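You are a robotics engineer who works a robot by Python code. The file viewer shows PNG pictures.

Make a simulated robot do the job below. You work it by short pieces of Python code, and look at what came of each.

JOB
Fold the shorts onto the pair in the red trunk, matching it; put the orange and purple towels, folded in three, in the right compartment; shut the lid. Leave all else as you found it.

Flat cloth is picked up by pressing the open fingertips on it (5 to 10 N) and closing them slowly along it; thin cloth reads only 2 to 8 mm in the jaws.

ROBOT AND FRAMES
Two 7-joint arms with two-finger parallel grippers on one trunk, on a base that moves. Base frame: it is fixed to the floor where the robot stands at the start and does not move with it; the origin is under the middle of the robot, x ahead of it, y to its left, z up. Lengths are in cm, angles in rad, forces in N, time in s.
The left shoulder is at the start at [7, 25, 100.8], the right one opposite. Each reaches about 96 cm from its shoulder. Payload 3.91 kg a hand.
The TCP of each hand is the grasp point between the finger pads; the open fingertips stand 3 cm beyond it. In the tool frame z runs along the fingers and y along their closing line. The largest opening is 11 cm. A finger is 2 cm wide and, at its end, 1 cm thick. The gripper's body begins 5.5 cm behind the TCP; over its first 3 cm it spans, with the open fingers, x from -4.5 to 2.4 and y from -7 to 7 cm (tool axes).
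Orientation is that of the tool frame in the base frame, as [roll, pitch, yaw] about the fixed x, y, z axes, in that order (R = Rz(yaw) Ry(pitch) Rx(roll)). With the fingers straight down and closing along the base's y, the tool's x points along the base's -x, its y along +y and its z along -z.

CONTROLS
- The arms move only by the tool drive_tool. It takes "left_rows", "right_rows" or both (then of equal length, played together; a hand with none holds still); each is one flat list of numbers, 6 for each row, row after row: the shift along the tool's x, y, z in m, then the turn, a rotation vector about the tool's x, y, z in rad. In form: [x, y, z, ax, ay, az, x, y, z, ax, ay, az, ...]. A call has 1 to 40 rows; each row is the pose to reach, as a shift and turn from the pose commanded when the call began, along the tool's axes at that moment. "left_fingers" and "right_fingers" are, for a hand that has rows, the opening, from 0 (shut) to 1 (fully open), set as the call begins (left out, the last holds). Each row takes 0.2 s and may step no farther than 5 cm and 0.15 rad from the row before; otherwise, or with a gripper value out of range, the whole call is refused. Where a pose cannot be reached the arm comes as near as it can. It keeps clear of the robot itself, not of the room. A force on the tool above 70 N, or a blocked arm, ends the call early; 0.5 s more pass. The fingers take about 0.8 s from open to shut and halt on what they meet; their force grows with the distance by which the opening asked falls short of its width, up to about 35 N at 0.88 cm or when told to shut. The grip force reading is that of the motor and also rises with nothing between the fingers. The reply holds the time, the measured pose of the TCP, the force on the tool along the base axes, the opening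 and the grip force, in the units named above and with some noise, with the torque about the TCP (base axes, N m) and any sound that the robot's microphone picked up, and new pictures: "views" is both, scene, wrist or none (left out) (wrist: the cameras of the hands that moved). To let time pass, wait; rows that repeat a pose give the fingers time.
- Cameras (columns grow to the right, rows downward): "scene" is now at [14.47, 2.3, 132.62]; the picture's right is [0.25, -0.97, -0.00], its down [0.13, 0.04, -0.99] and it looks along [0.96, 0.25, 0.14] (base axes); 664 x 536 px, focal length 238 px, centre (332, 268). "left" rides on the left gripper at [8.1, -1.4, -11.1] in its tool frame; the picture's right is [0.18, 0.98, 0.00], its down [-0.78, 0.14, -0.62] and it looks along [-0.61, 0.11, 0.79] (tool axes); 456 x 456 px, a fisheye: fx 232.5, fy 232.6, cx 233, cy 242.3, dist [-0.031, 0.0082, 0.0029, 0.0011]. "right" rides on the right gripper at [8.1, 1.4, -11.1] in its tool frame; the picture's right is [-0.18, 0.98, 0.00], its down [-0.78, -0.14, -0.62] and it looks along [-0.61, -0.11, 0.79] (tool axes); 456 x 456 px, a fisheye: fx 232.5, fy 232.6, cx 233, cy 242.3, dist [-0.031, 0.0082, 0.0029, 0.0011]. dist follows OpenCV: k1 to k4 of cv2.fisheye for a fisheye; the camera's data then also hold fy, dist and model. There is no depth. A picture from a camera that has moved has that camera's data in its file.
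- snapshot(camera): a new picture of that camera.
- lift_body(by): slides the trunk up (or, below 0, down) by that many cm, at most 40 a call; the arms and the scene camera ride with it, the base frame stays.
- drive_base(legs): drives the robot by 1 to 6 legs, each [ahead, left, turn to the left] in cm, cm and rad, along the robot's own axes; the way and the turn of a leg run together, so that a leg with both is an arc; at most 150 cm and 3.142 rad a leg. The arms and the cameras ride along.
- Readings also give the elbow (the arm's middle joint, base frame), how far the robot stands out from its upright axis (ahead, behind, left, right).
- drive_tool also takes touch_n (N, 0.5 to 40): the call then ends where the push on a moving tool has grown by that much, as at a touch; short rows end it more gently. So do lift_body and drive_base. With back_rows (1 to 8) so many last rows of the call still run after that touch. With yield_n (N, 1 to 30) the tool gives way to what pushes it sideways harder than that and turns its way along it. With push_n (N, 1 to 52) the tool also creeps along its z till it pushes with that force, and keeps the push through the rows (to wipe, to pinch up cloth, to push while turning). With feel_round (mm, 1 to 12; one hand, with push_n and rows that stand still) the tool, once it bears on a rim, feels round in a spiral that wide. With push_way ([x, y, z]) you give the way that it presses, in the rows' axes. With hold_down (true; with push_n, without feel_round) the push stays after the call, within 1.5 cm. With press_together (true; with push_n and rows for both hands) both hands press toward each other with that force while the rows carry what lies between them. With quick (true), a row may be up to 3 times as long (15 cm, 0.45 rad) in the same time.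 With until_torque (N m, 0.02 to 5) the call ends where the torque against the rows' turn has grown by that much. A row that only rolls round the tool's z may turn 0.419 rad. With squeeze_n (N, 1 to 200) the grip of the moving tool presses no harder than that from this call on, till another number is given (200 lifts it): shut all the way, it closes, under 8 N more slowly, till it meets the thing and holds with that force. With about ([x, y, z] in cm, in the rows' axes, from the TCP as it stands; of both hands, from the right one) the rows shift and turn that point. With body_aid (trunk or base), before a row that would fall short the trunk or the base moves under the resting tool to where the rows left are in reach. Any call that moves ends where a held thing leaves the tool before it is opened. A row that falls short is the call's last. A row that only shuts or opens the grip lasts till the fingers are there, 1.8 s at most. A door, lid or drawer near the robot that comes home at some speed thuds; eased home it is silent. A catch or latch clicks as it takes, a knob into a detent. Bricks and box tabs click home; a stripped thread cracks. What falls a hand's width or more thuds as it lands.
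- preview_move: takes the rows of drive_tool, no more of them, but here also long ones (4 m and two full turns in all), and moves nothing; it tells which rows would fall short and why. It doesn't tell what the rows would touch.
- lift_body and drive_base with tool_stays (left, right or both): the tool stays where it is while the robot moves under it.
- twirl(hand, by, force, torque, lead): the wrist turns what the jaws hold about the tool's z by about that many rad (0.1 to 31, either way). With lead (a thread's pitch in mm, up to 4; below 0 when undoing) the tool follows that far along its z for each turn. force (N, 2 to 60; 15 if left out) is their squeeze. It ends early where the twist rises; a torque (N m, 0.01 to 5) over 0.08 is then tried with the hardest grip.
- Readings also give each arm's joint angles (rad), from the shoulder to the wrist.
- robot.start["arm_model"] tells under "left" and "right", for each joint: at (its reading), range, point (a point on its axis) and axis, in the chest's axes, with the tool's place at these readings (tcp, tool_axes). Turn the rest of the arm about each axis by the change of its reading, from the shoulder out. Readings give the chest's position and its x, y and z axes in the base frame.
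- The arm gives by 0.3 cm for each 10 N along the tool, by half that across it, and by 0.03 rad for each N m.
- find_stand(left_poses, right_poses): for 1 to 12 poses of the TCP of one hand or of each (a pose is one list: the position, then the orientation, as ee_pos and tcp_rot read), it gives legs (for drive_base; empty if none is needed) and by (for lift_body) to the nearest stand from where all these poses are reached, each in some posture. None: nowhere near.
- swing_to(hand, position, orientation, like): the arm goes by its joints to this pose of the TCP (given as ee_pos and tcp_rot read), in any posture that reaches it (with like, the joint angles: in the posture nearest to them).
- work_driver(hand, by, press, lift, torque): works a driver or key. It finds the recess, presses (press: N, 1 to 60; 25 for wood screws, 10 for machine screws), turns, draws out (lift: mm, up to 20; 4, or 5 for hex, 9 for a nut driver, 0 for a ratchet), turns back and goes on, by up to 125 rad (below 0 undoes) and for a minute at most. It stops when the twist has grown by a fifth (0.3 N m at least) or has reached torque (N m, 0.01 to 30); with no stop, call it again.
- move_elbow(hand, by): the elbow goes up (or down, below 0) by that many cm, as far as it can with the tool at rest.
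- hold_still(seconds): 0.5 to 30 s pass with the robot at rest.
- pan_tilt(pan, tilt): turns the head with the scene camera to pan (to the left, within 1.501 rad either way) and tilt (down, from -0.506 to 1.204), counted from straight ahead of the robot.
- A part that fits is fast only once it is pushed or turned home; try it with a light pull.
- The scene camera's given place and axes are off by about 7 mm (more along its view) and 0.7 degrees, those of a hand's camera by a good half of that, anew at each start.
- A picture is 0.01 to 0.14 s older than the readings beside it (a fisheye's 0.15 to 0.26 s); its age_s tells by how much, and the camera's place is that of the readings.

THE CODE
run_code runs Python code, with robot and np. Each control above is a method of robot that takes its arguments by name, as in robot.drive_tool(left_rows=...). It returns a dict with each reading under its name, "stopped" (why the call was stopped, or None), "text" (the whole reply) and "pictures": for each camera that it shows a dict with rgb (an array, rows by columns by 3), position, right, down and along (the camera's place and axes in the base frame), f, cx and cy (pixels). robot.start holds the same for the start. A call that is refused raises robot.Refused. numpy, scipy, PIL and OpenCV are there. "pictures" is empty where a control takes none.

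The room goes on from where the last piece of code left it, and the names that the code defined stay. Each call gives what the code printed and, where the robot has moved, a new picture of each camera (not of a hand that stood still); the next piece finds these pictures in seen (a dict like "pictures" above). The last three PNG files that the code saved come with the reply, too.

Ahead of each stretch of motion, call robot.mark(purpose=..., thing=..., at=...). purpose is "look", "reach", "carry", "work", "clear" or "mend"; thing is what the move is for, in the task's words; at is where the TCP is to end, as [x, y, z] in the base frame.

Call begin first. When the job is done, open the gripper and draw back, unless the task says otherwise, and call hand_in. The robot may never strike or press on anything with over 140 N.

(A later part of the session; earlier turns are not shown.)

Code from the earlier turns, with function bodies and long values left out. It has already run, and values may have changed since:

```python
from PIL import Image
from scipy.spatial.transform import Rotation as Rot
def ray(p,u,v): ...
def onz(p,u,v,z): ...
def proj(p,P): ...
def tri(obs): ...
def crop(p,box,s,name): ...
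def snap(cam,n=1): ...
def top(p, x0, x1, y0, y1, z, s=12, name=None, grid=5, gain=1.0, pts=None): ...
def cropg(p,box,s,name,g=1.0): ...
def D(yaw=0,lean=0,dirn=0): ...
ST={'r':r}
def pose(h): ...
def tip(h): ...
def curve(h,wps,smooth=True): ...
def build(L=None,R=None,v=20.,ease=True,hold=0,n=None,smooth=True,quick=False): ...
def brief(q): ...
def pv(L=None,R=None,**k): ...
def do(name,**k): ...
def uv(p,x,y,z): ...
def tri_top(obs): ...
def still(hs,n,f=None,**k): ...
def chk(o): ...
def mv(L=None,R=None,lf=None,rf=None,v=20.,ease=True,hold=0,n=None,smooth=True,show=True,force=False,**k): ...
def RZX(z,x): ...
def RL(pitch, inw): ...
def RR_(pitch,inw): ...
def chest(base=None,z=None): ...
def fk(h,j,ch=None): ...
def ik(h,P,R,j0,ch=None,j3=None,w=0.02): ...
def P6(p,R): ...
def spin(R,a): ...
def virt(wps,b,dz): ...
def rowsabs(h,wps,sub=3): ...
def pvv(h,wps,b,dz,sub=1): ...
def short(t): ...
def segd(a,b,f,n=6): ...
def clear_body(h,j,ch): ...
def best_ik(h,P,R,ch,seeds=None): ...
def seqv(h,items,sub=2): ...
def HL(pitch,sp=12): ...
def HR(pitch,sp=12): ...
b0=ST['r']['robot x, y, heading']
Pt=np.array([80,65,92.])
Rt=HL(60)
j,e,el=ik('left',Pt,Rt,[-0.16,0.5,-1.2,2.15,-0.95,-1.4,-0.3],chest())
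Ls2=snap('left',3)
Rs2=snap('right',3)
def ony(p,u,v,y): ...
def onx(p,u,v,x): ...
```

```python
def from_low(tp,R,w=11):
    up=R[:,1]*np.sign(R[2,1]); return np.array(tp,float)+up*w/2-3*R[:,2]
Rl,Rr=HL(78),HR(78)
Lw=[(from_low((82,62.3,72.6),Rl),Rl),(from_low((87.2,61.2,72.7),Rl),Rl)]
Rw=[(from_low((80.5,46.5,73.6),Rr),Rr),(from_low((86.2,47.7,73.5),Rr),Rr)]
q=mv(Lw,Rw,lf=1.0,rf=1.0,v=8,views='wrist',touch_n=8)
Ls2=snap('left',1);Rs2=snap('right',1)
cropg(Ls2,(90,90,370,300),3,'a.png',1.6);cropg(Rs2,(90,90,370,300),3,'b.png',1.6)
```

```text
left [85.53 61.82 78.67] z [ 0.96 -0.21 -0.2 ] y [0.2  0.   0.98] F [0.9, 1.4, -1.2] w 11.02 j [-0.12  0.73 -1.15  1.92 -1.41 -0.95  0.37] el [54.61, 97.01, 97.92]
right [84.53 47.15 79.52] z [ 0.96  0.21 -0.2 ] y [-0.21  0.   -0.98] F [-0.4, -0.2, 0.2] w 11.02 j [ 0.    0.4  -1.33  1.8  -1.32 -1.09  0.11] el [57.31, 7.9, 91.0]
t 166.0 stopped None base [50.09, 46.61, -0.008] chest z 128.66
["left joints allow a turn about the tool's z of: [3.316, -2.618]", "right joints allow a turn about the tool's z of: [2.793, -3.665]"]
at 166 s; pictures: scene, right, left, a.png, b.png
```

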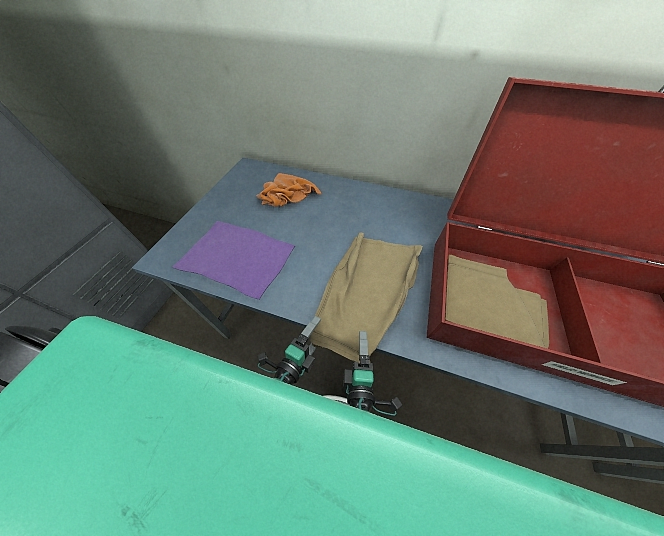

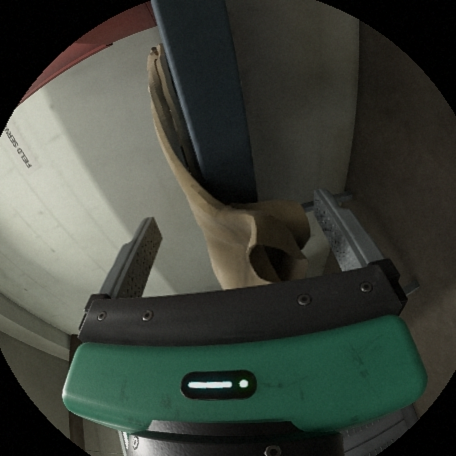

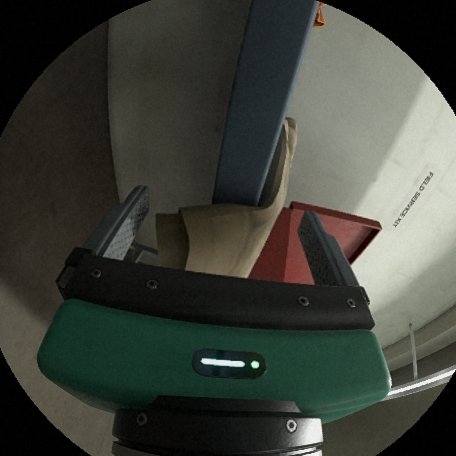

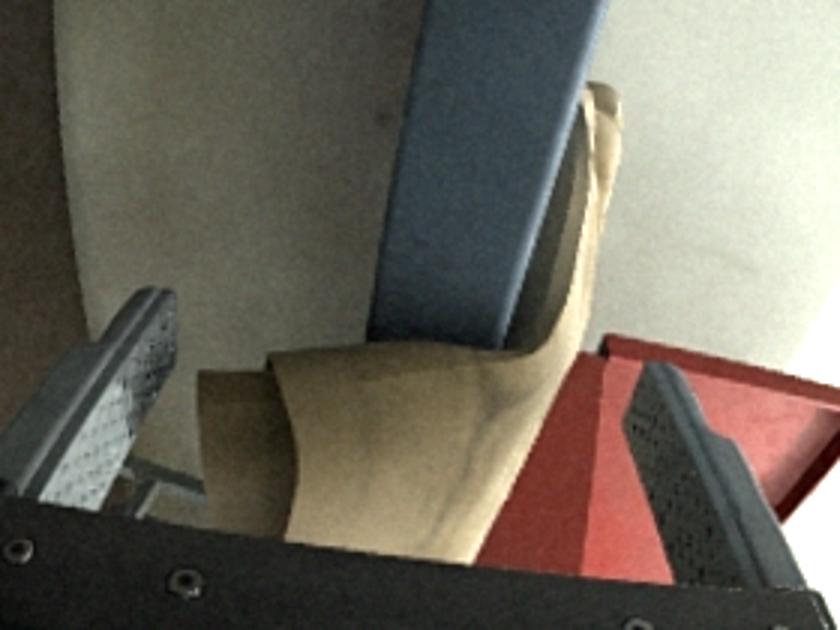

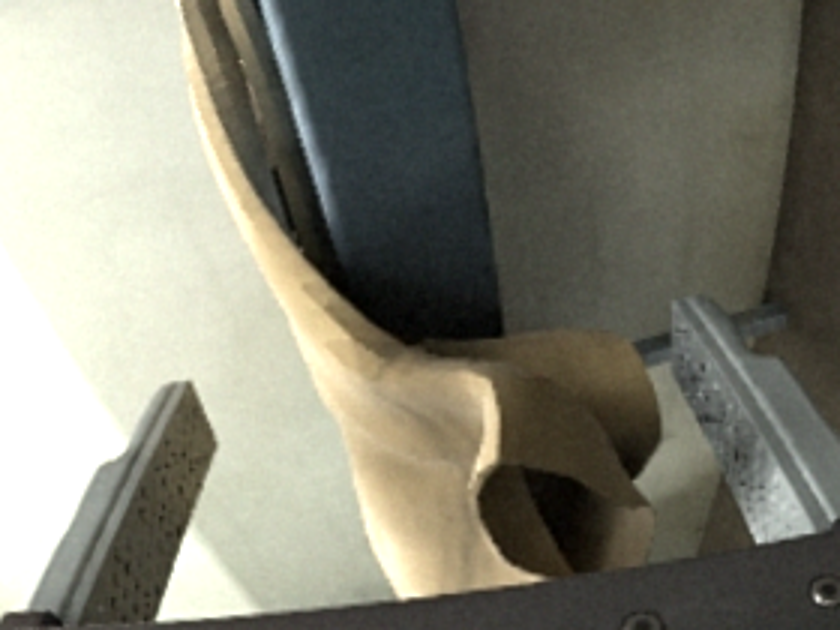

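```python
Lw=[(from_low((86.2,61.2,74.8),Rl),Rl),(from_low((84.8,61.2,77.2),Rl),Rl)]
Rw=[(from_low((85.3,47.7,75.4),Rr),Rr),(from_low((84.2,47.7,77.4),Rr),Rr)]
q=mv(Lw,Rw,v=6,views='wrist',show=False)
a=q['pictures']
q=still(['left','right'],6,0.0,views='wrist');brief(q);print(q['left_finger_force'],q['right_finger_force'])
im=np.hstack([a['left']['rgb'][90:300,90:370],a['right']['rgb'][90:300,90:370]]);im2=np.hstack([q['pictures']['left']['rgb'][90:300,90:370],q['pictures']['right']['rgb'][90:300,90:370]])
cropg({'rgb':np.vstack([im,im2])},(0,0,560,420),2,'a.png',1.6)
```

```text
left [83.05 61.8  83.16] z [ 0.96 -0.21 -0.21] y [0.21 0.   0.98] F [0.7, 1.5, -0.9] w 0.44 j [-0.16  0.79 -1.16  2.08 -1.36 -1.    0.26] el [53.49, 98.69, 99.6]
right [82.38 47.03 83.4 ] z [ 0.96  0.21 -0.2 ] y [-0.21 -0.01 -0.98] F [-0.7, 0.0, 0.1] w 0.44 j [-0.04  0.41 -1.33  1.93 -1.32 -1.13  0.  ] el [55.61, 7.2, 91.31]
t 170.5 stopped None base [50.09, 46.61, -0.008] chest z 128.67
["left joints allow a turn about the tool's z of: [3.316, -2.793]", "right joints allow a turn about the tool's z of: [2.967, -3.142]"]
35.1 34.8
at 171 s; pictures: scene, right, left, a.png
```

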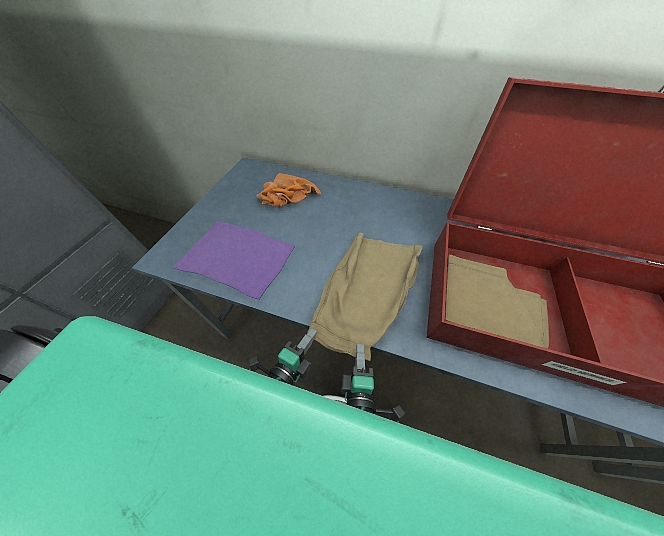

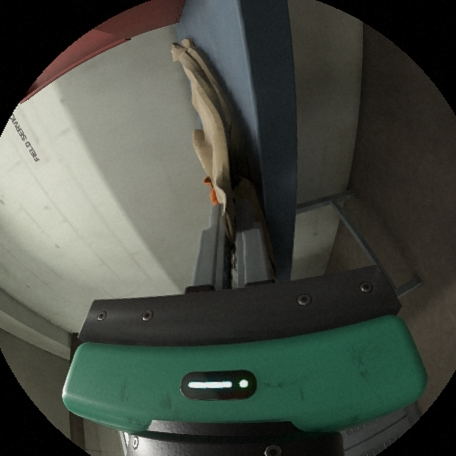

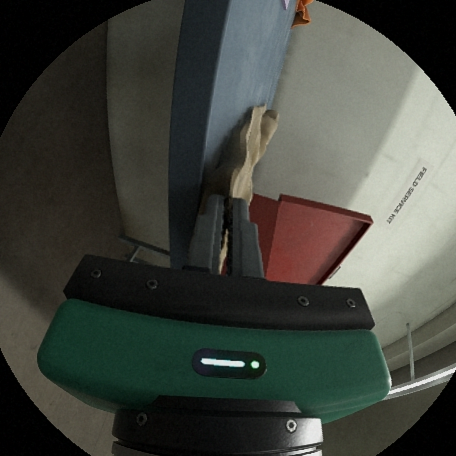

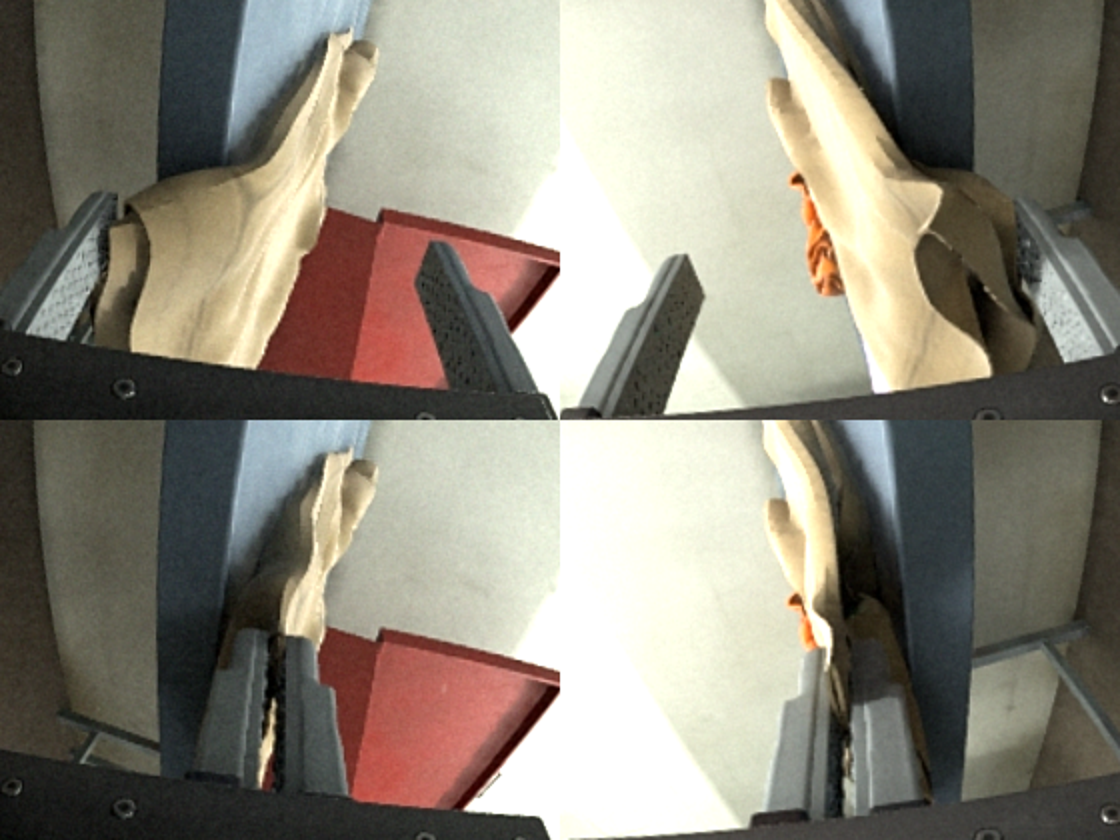

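```python
Ls2=snap('left',5);Rs2=snap('right',5);S=snap('scene',4)
cropg(Ls2,(160,130,290,290),6,'a.png',2.6);cropg(Rs2,(180,130,310,300),6,'b.png',2.6)
top(S,72,102,36,72,82,s=24,name='c.png',gain=1.5)
```

```text
at 171 s; pictures: a.png, b.png, c.png
```

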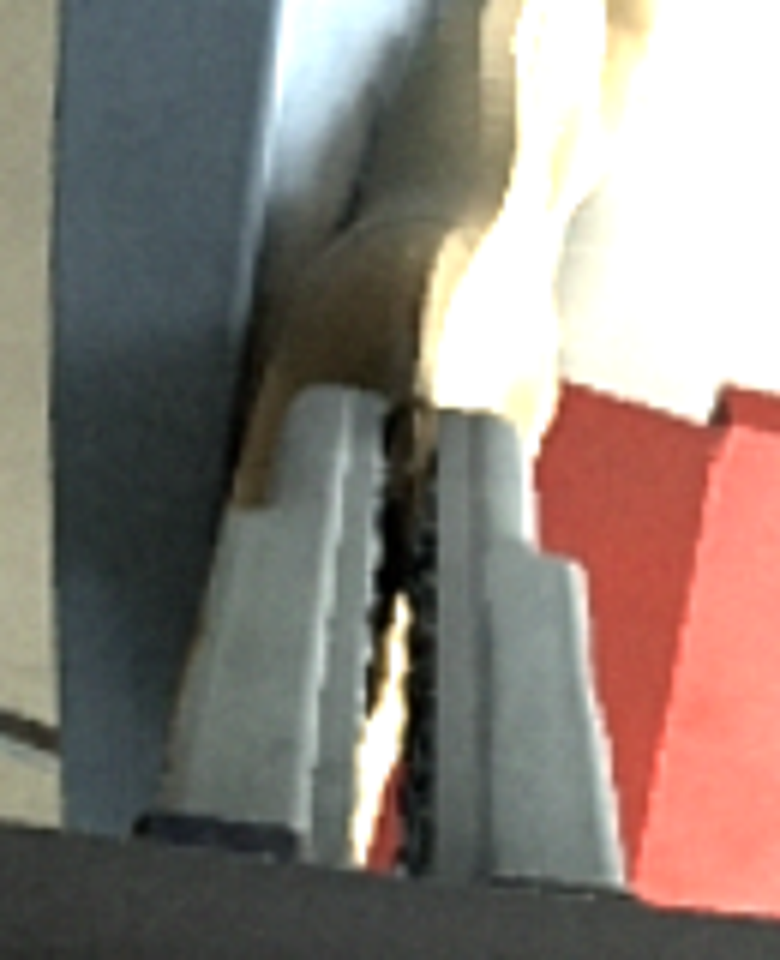

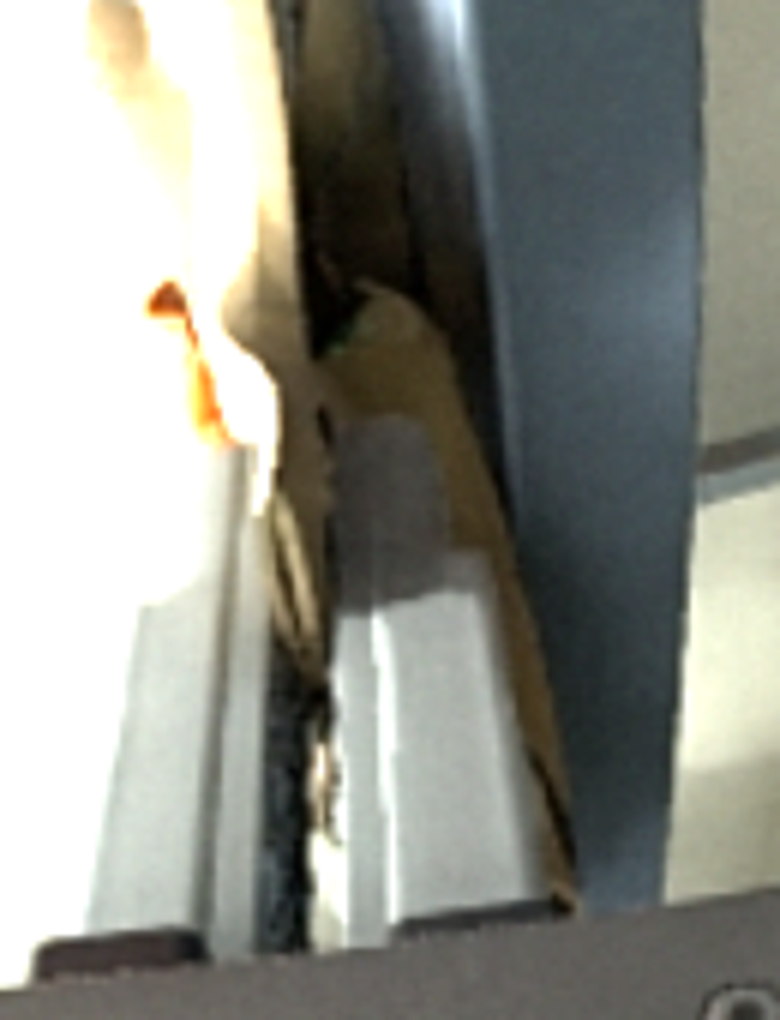

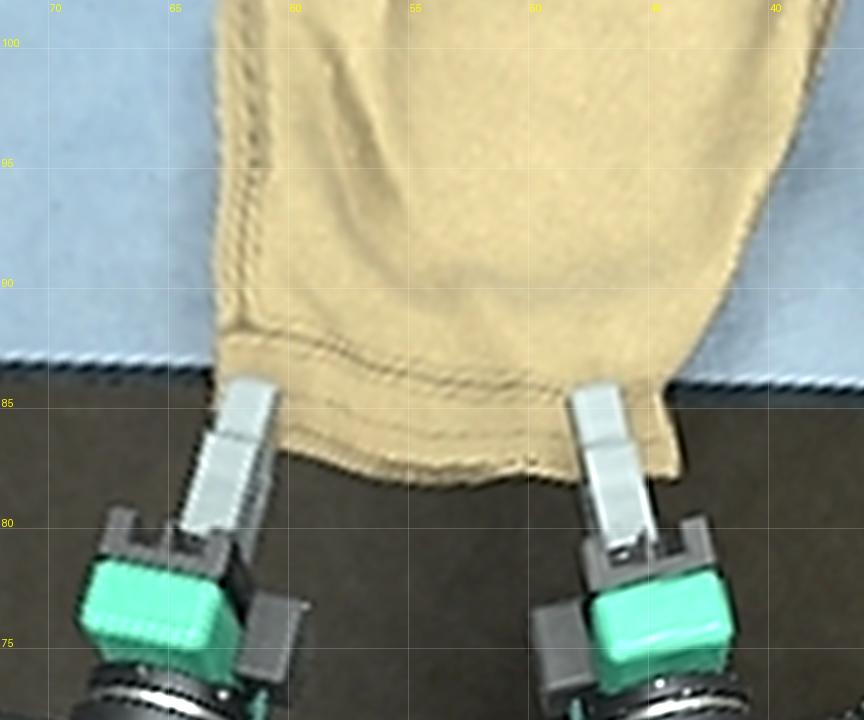

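```python
robot.mark(purpose="carry", thing="shorts", at=[123,23,87])
q=mv([((86,61.8,89),HL(68)),((93,61.8,98),HL(52))],[((85.5,47,89),HR(68)),((92.5,47,98),HR(52))],v=12,views='wrist')
Ls2=snap('left',3);Rs2=snap('right',3);S=snap('scene',3)
cropg(Ls2,(110,80,330,300),4,'a.png',2.0);cropg(Rs2,(130,80,350,300),4,'b.png',2.0)
```

```text
left [92.93 61.83 98.02] z [ 0.78 -0.21 -0.6 ] y [ 0.61 -0.    0.79] F [0.8, 1.1, -0.7] w 0.44 j [ 0.28  0.83 -0.97  2.48 -0.09 -1.3  -0.39] el [66.09, 100.01, 102.01]
right [92.5  47.01 98.05] z [ 0.78  0.2  -0.6 ] y [-0.61  0.01 -0.79] F [-0.7, -0.2, -0.6] w 0.44 j [ 0.22  0.26 -1.04  2.29 -0.35 -1.52 -0.64] el [66.3, 13.11, 90.71]
t 173.0 stopped None base [50.09, 46.6, -0.008] chest z 128.66
["left joints allow a turn about the tool's z of: [3.665, -2.967]", "right joints allow a turn about the tool's z of: [1.571, -4.363]"]
at 173 s; pictures: scene, right, left, a.png, b.png
```

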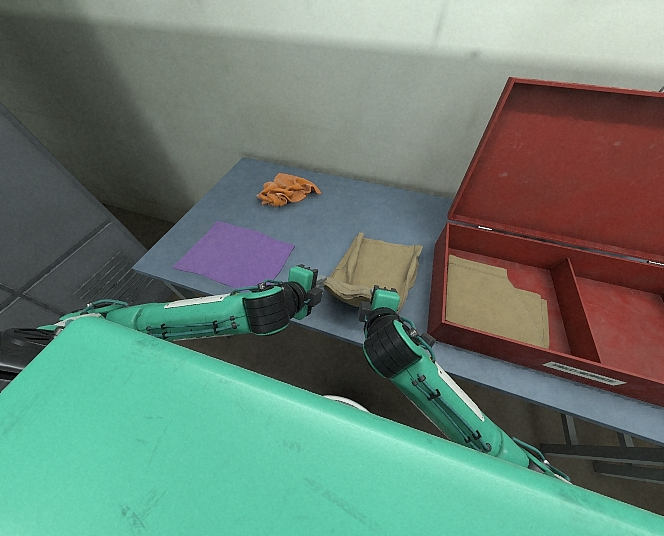

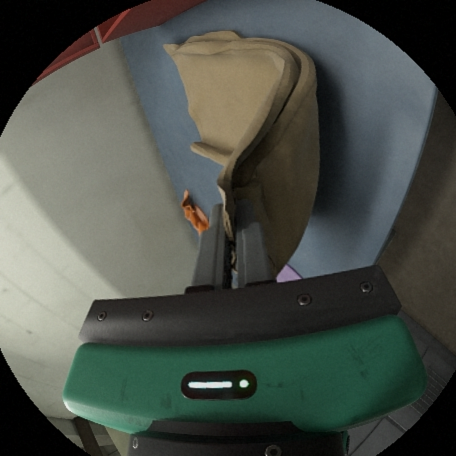

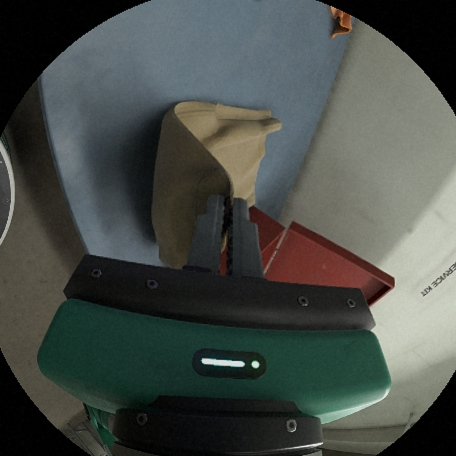

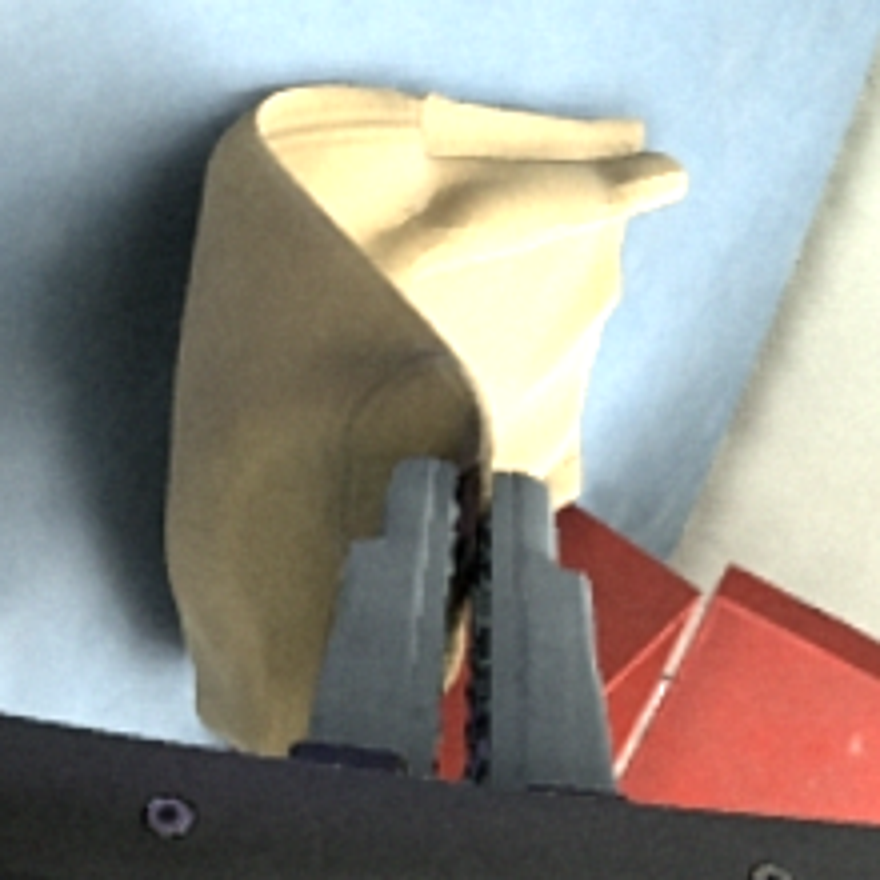

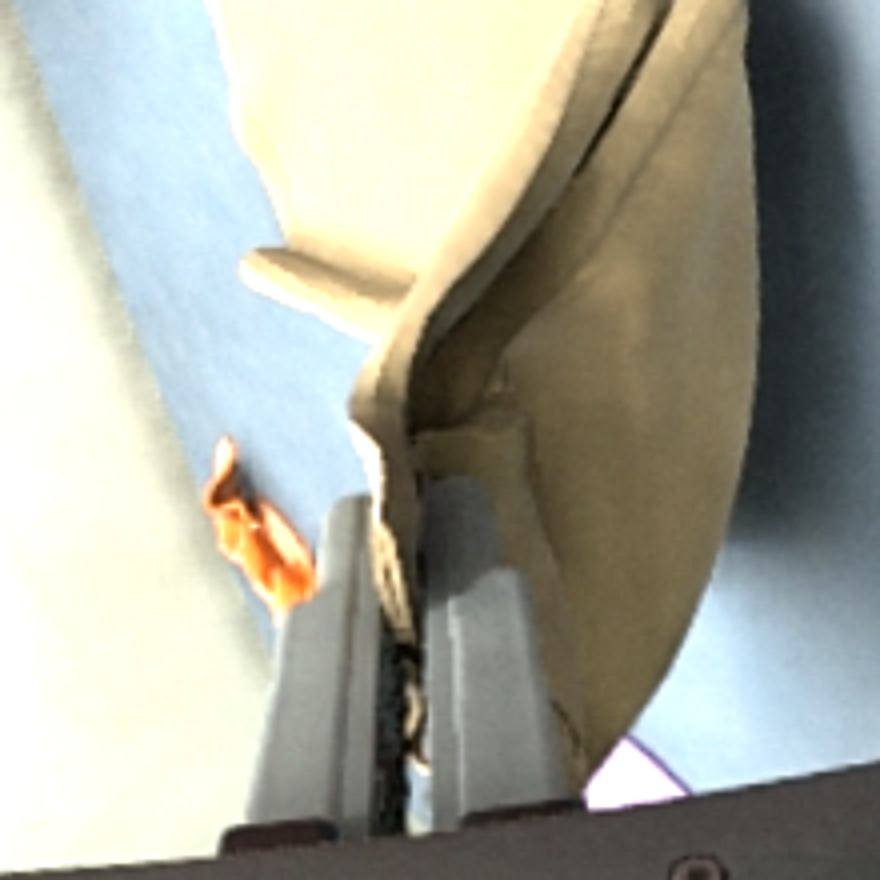

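```python
q=mv([((104,61.9,110),HL(36)),((114,62,124),HL(22)),((115,62,140),HL(18))],[((104,47,110),HR(36)),((114,47,124),HR(22)),((115,47,140),HR(18))],v=16,views='none')
q=do('pan_tilt',pan=0.0,tilt=0.62)
Ls2=snap('left',1);Rs2=snap('right',1);S=snap('scene',1)
cropg(S,(220,110,400,400),3,'a.png',1.6);cropg(Rs2,(130,30,350,300),3,'b.png',1.6)
```

```text
left [115.28  62.05 139.91] z [ 0.3  -0.21 -0.93] y [0.95 0.   0.31] F [-0.1, 0.2, -0.8] w 0.44 j [ 1.78  0.56 -1.09  1.48  1.57 -1.81 -0.64] el [91.29, 90.9, 136.88]
right [115.26  46.92 139.74] z [ 0.3   0.21 -0.93] y [-0.95 -0.01 -0.31] F [-0.6, 0.1, -1.9] w 0.44 j [ 1.67  0.14 -0.88  1.33  1.27 -1.95 -0.54] el [96.41, 17.3, 133.89]
t 178.0 stopped None base [50.09, 46.61, -0.008] chest z 128.68
["left joints allow a turn about the tool's z of: [2.269, -3.665]", "right joints allow a turn about the tool's z of: [3.491, -2.443]"]
left [115.29  62.05 139.91] z [ 0.3  -0.21 -0.93] y [0.95 0.   0.31] F [-0.1, 0.2, -1.0] w 0.44 j [ 1.78  0.56 -1.09  1.48  1.57 -1.81 -0.64] el [91.29, 90.9, 136.88]
right [115.26  46.93 139.73] z [ 0.3   0.21 -0.93] y [-0.95 -0.01 -0.31] F [-0.5, 0.0, -2.0] w 0.44 j [ 1.67  0.14 -0.88  1.33  1.27 -1.95 -0.54] el [96.41, 17.3, 133.89]
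t 179.4 stopped None base [50.09, 46.61, -0.008] chest z 128.68
at 180 s; pictures: scene, right, left, a.png, b.png
```

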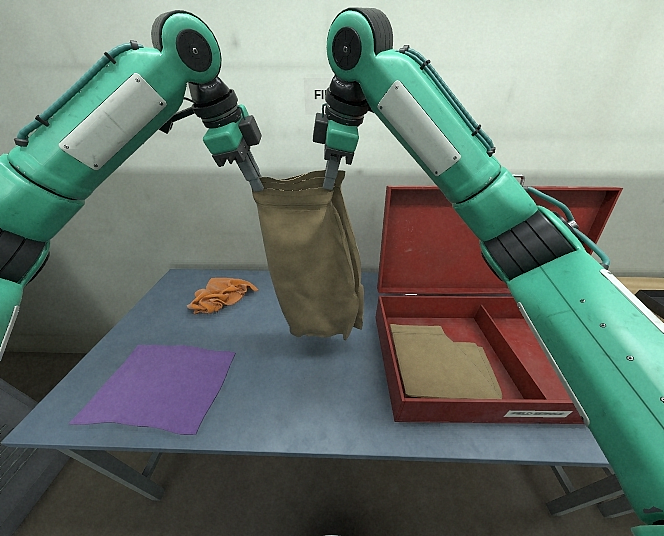

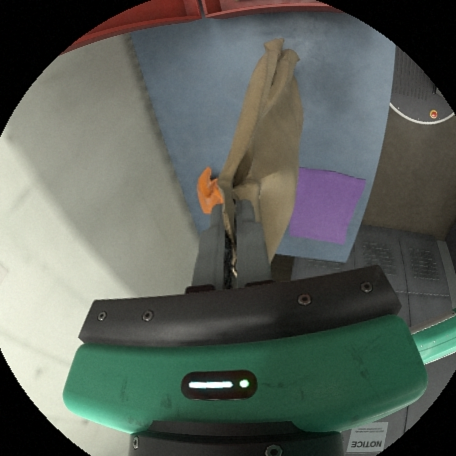

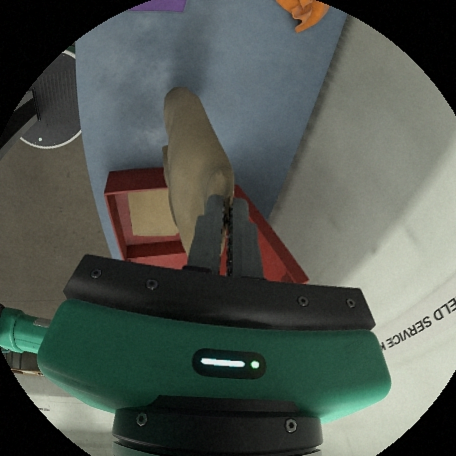

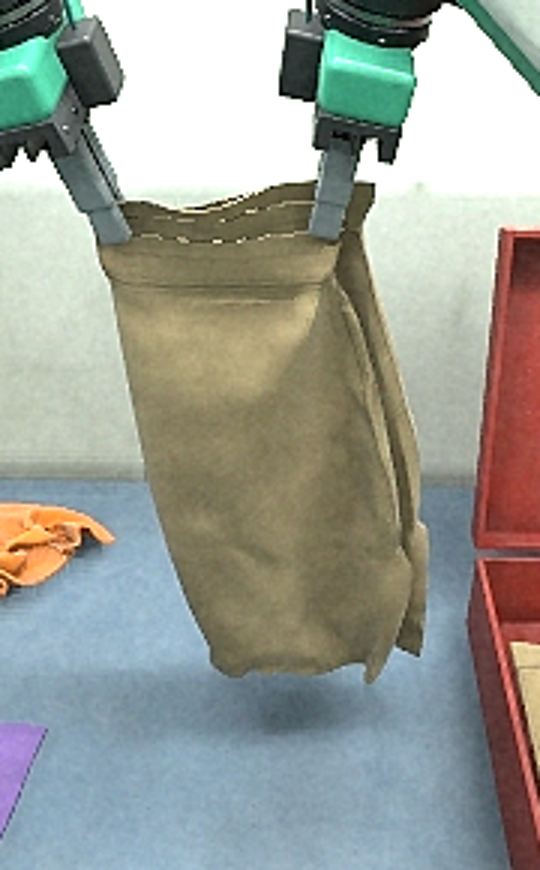

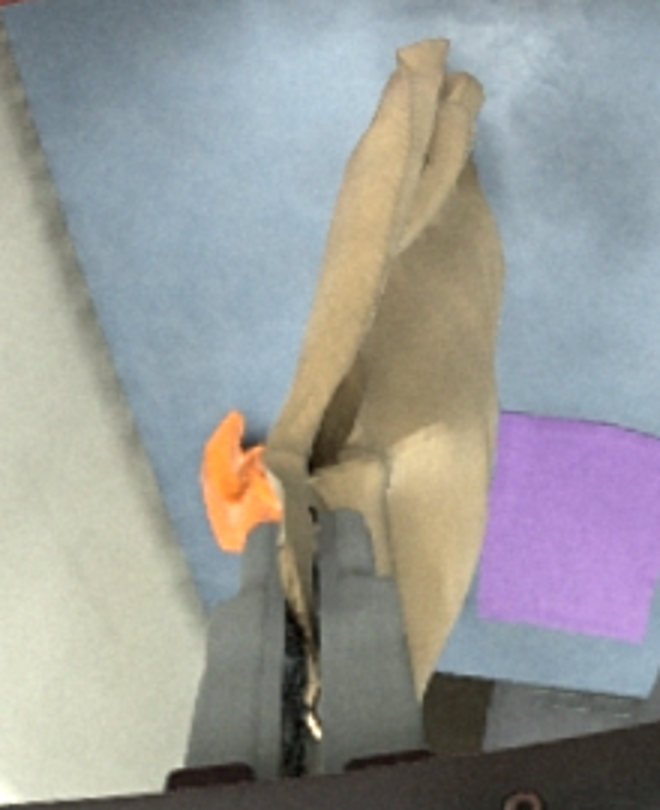

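```python
Ls2=snap('left',3);Rs2=snap('right',3);S=snap('scene',3)
cropg(S,(270,270,380,350),8,'a.png',1.7)
print('hem A outer',tri([(S,220+371/3,110+683/3),(Rs2,130+470/3,30+78/3)]))
print('hem B outer',tri([(S,220+418/3,110+655/3),(Rs2,130+440/3,30+42/3)]))
print('hem inner',[onx(S,220+218/3,110+675/3,x) for x in (113,115,117)])
top(S,90,138,-15,32,81.5,s=16,name='b.png',gain=1.4)
```

```text
hem A outer (array([115.77,  42.23,  88.14]), [0.23053122925831732, 0.23053122925832678])
hem B outer (array([117.2 ,  37.99,  91.39]), [0.6657441011933345, 0.6657441011933444])
hem inner [array([113.  ,  58.53,  93.14]), array([115.  ,  59.03,  90.63]), array([117.  ,  59.53,  88.13])]
at 183 s; pictures: a.png, b.png
```

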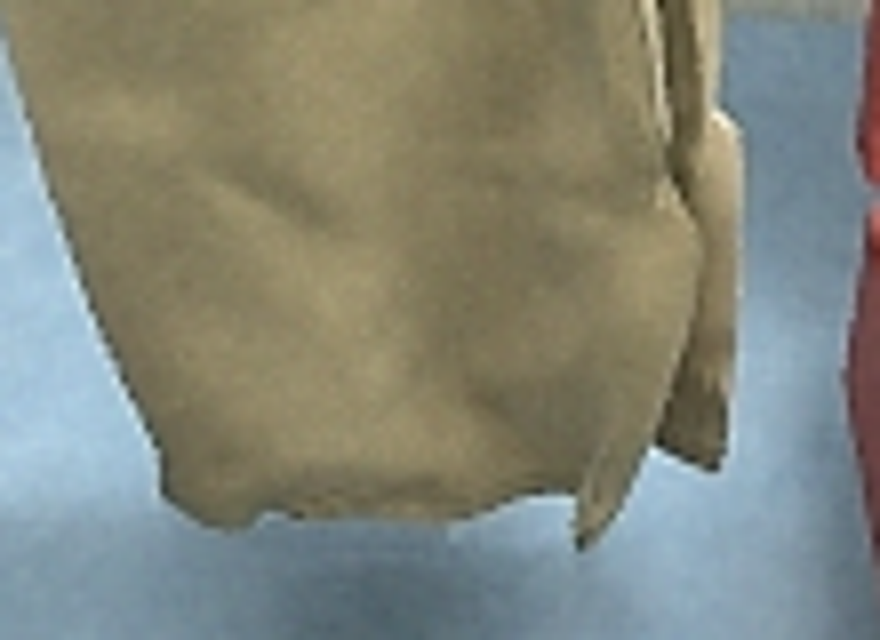

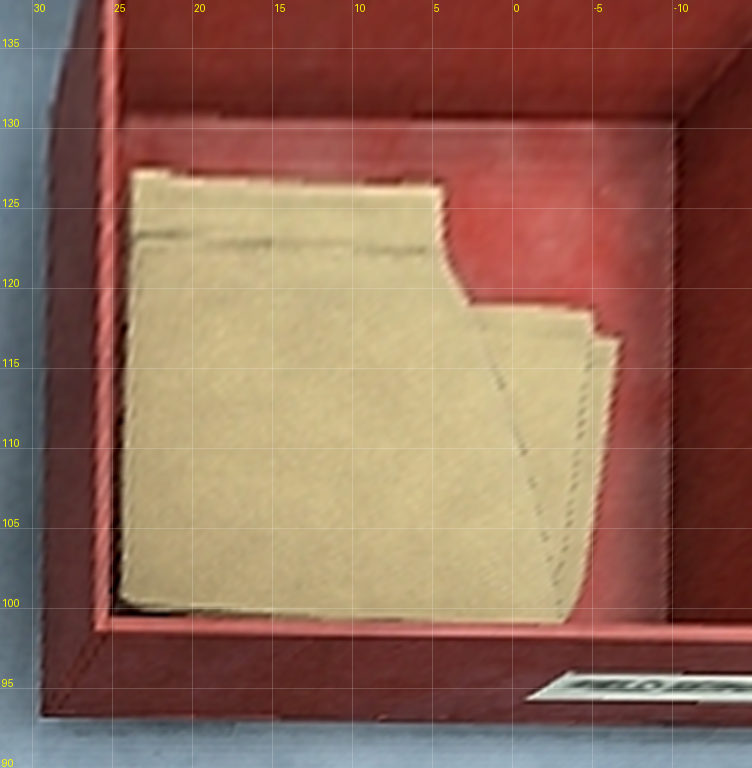

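```python
q=robot.lift_body(by=7); ST['r']=q
q=do('drive_base',legs=[[6,-32,0]])
q=mv([((120.5,23.3,138),HL(18))],[((120.5,8.2,138),HR(18))],v=10,views='none')
q=do('pan_tilt',pan=0.0,tilt=0.8)
S=snap('scene',2);Ls2=snap('left',2);Rs2=snap('right',2)
cropg(S,(210,60,460,400),3,'a.png',1.5)
```

```text
left [121.07  30.   146.9 ] z [ 0.3  -0.21 -0.93] y [0.95 0.   0.31] F [0.1, 0.4, -0.7] w 0.44 j [ 1.78  0.56 -1.1   1.48  1.57 -1.81 -0.64] el [97.0, 58.92, 144.0]
right [121.09  14.9  146.77] z [ 0.3   0.21 -0.93] y [-0.95 -0.01 -0.31] F [-0.7, 0.4, -2.0] w 0.44 j [ 1.67  0.14 -0.88  1.33  1.28 -1.94 -0.54] el [102.2, -14.71, 140.9]
t 187.0 stopped None base [55.97, 14.46, -0.01] chest z 135.63
left [120.5   23.4  137.97] z [ 0.3  -0.21 -0.93] y [0.95 0.   0.31] F [0.0, 0.3, -0.6] w 0.44 j [ 1.66  0.5  -1.16  1.61  1.48 -1.7  -0.5 ] el [98.9, 56.9, 139.61]
right [120.44   8.22 137.99] z [ 0.31  0.21 -0.93] y [-0.95  0.   -0.31] F [-0.5, 0.3, -1.9] w 0.44 j [ 1.61  0.41 -1.07  1.58  1.4  -1.76 -0.49] el [100.0, -24.9, 137.8]
t 190.0 stopped None base [55.96, 14.47, -0.01] chest z 135.5
["left joints allow a turn about the tool's z of: [2.443, -3.491]", "right joints allow a turn about the tool's z of: [3.491, -2.443]"]
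left [120.5   23.38 137.97] z [ 0.3  -0.21 -0.93] y [0.95 0.   0.31] F [0.1, 0.2, -0.7] w 0.44 j [ 1.66  0.5  -1.16  1.61  1.48 -1.7  -0.5 ] el [98.9, 56.9, 139.61]
right [120.45   8.22 137.98] z [ 0.31  0.21 -0.93] y [-0.95  0.   -0.31] F [-0.4, 0.3, -2.0] w 0.44 j [ 1.61  0.41 -1.07  1.58  1.4  -1.76 -0.49] el [100.0, -24.9, 137.8]
t 191.2 stopped None base [55.96, 14.47, -0.01] chest z 135.5
at 191 s; pictures: scene, right, left, a.png
```

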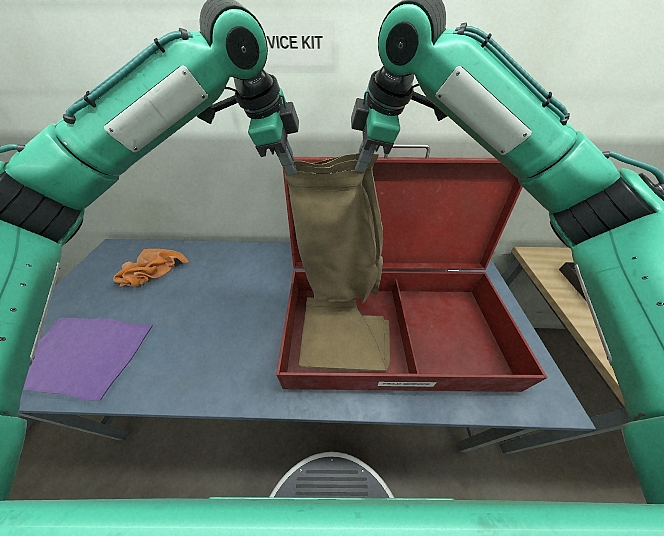

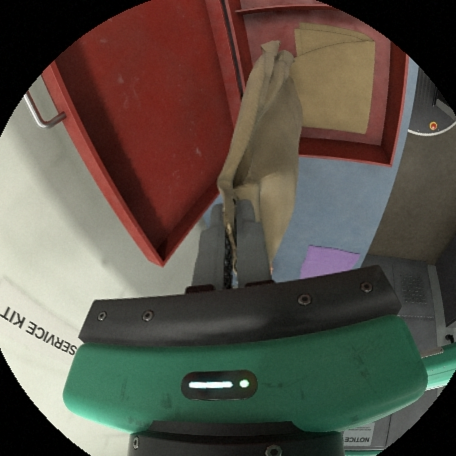

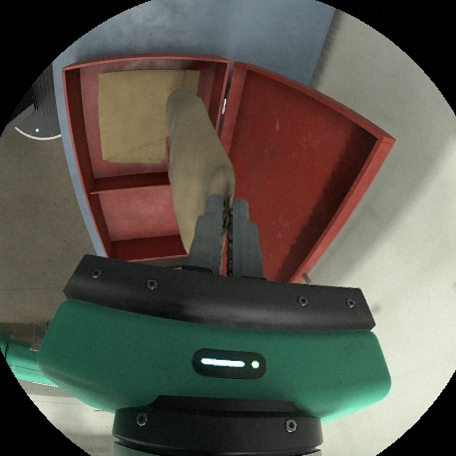

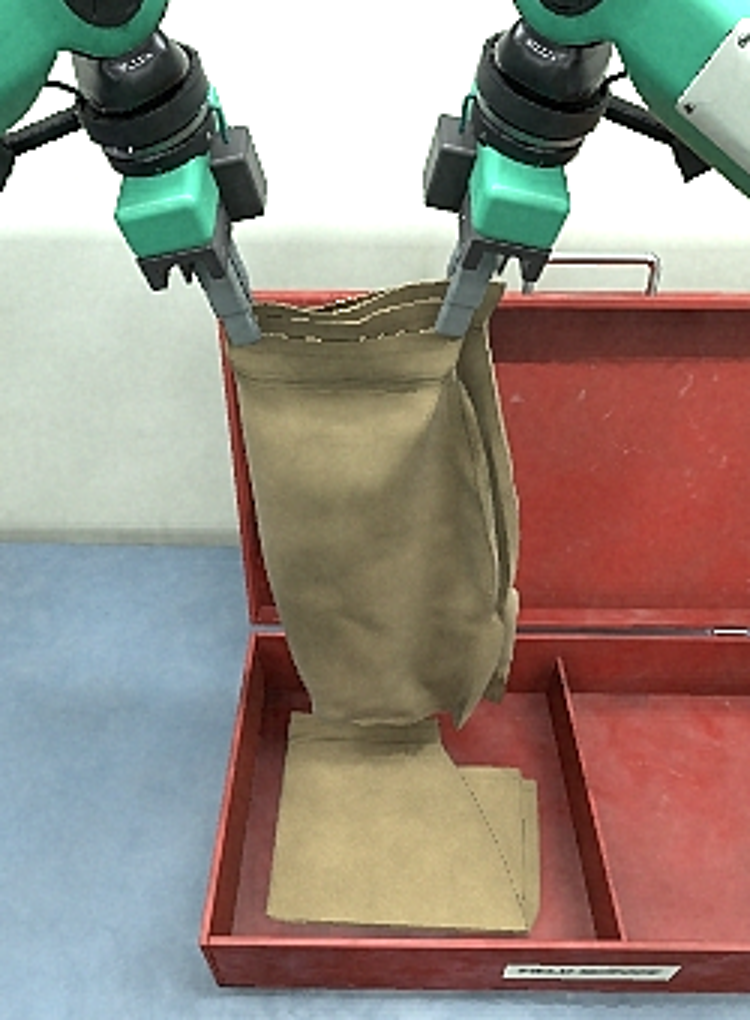

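```python
S=snap('scene',4);Ls2=snap('left',4);Rs2=snap('right',4)
ims=[top(p,90,136,-14,32,81.5,s=12,gain=1.5) for p in (S,Ls2,Rs2)]
W=Image.new('RGB',(ims[0].width*3,ims[0].height))
for i,m in enumerate(ims): W.paste(m,(i*m.width,0))
W.save('a.png')
```

```text
at 191 s; pictures: a.png
```

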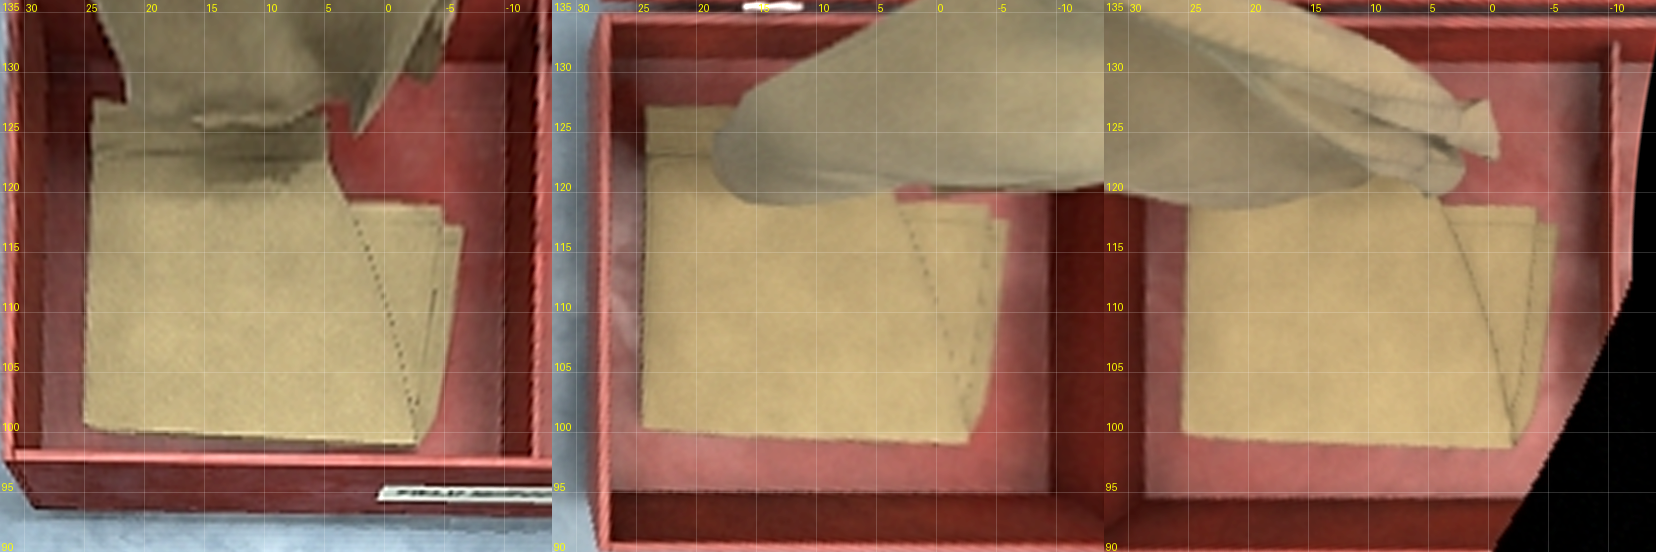

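```python
def tips2(x,z,pit,y=15.25,d=0.25):
    Rl,Rr=HL(pit),HR(pit)
    return (np.array([x+d,y+6.95,z])-3*Rl[:,2]+[0,0.55,0],Rl),(np.array([x-d,y-6.95,z])-3*Rr[:,2]+[0,0,0],Rr)
print(tip('left'),tip('right'),tips2(121.4,135.2,18)[0][0],tips2(121.4,135.2,18)[1][0])
W=[tips2(120.8,131.5,18,15.0),tips2(115.5,127.5,18,15.1),tips2(108,119.5,16,15.4),tips2(102.5,111.5,12,15.7)]
robot.mark(purpose="work", thing="shorts", at=[124,23,87])
q=mv([w[0] for w in W],[w[1] for w in W],v=10,views='wrist')
Ls2=snap('left',3);Rs2=snap('right',3)
ims=[top(p,90,136,-14,32,82.3,s=14,gain=1.5) for p in (Ls2,Rs2)]
W_=Image.new('RGB',(ims[0].width*2,ims[0].height))
for i,m in enumerate(ims): W_.paste(m,(i*m.width,0))
W_.save('a.png')
```

```text
[121.4   22.75 135.18] [121.37   8.84 135.19] [120.74  23.37 137.99] [120.24   7.68 137.99]
left [102.15  23.95 114.38] z [ 0.21 -0.21 -0.95] y [ 0.98 -0.    0.21] F [-0.4, -3.7, -0.6] w 0.44 j [ 1.27  0.72 -1.34  2.25  1.22 -1.5  -0.11] el [93.17, 64.29, 126.9]
right [101.51   8.06 114.33] z [ 0.2   0.21 -0.96] y [-0.98 -0.   -0.21] F [-0.3, 4.0, -1.0] w 0.44 j [ 1.18  0.6  -1.25  2.23  1.17 -1.61 -0.08] el [94.29, -31.71, 123.29]
t 195.3 stopped None base [55.96, 14.47, -0.01] chest z 135.74
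["left joints allow a turn about the tool's z of: [2.967, -3.316]", "right joints allow a turn about the tool's z of: [3.316, -2.967]"]
at 196 s; pictures: scene, right, left, a.png
```

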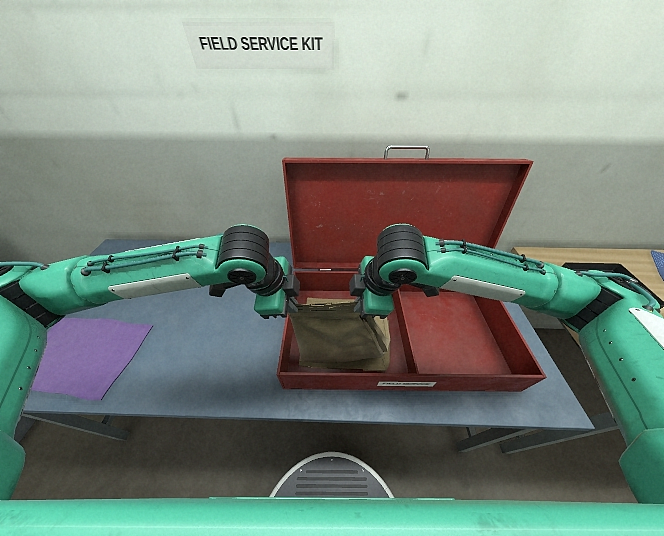

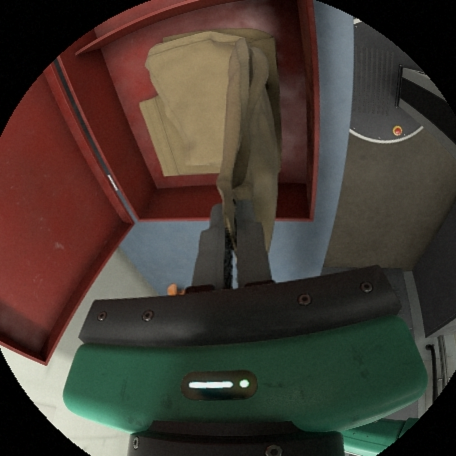

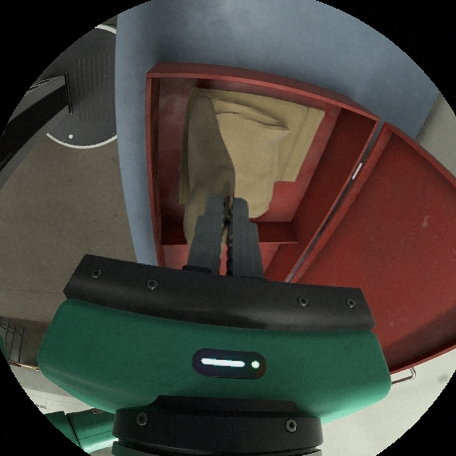

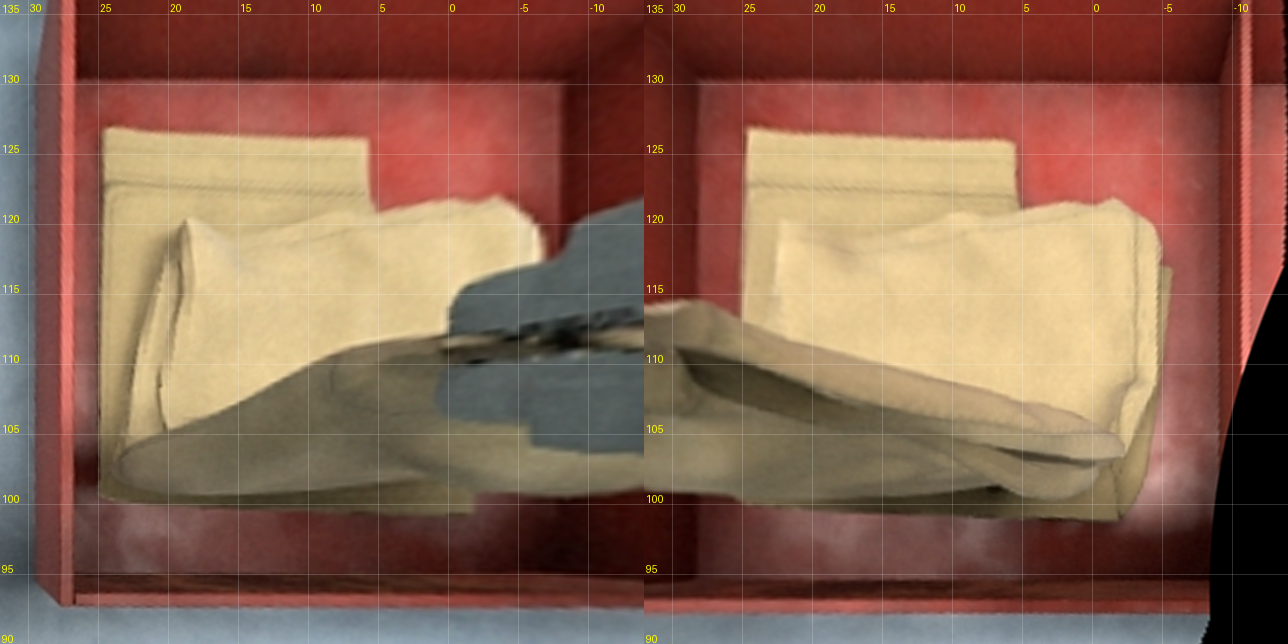

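```python
def tips2(x,z,pit,y=15.25,d=0.25):
    Rl,Rr=HL(pit),HR(pit)
    return (np.array([x+d,y+7.0,z])-3*Rl[:,2],Rl),(np.array([x-d,y-7.0,z])-3*Rr[:,2],Rr)
W=[tips2(102,109,10,16.1),tips2(109,104.5,6,16.1),tips2(117,97.5,5,16.0),tips2(121.5,89.5,5,15.9)]
q=mv([w[0] for w in W],[w[1] for w in W],v=10,views='wrist')
def show3(ps,box,z,s=12,g=1.5,name='a.png',grid=5):
    ims=[top(p,*box,z,s=s,gain=g,grid=grid) for p in ps]
    W_=Image.new('RGB',(ims[0].width*len(ims),ims[0].height))
    for i,m in enumerate(ims): W_.paste(m,(i*m.width,0))
    W_.save(name)
S=snap('scene',3);Ls2=snap('left',3);Rs2=snap('right',3)
show3([S,Ls2,Rs2],(90,136,-14,32),82.8)
```

```text
left [121.52  23.73  92.4 ] z [ 0.09 -0.2  -0.98] y [ 1.   -0.    0.09] F [0.0, -2.1, 0.3] w 0.44 j [ 1.08  0.46 -1.44  1.35  1.22 -1.17 -0.69] el [95.7, 55.19, 118.7]
right [121.04   8.21  92.49] z [ 0.09  0.21 -0.97] y [-1.   -0.   -0.09] F [-0.6, 2.4, -0.7] w 0.44 j [ 1.02  0.38 -1.34  1.34  1.13 -1.24 -0.68] el [95.09, -23.8, 116.21]
t 199.7 stopped None base [55.96, 14.47, -0.01] chest z 135.63
["left joints allow a turn about the tool's z of: [2.269, -4.363]", "right joints allow a turn about the tool's z of: [4.363, -2.269]"]
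at 201 s; pictures: scene, right, left, a.png
```

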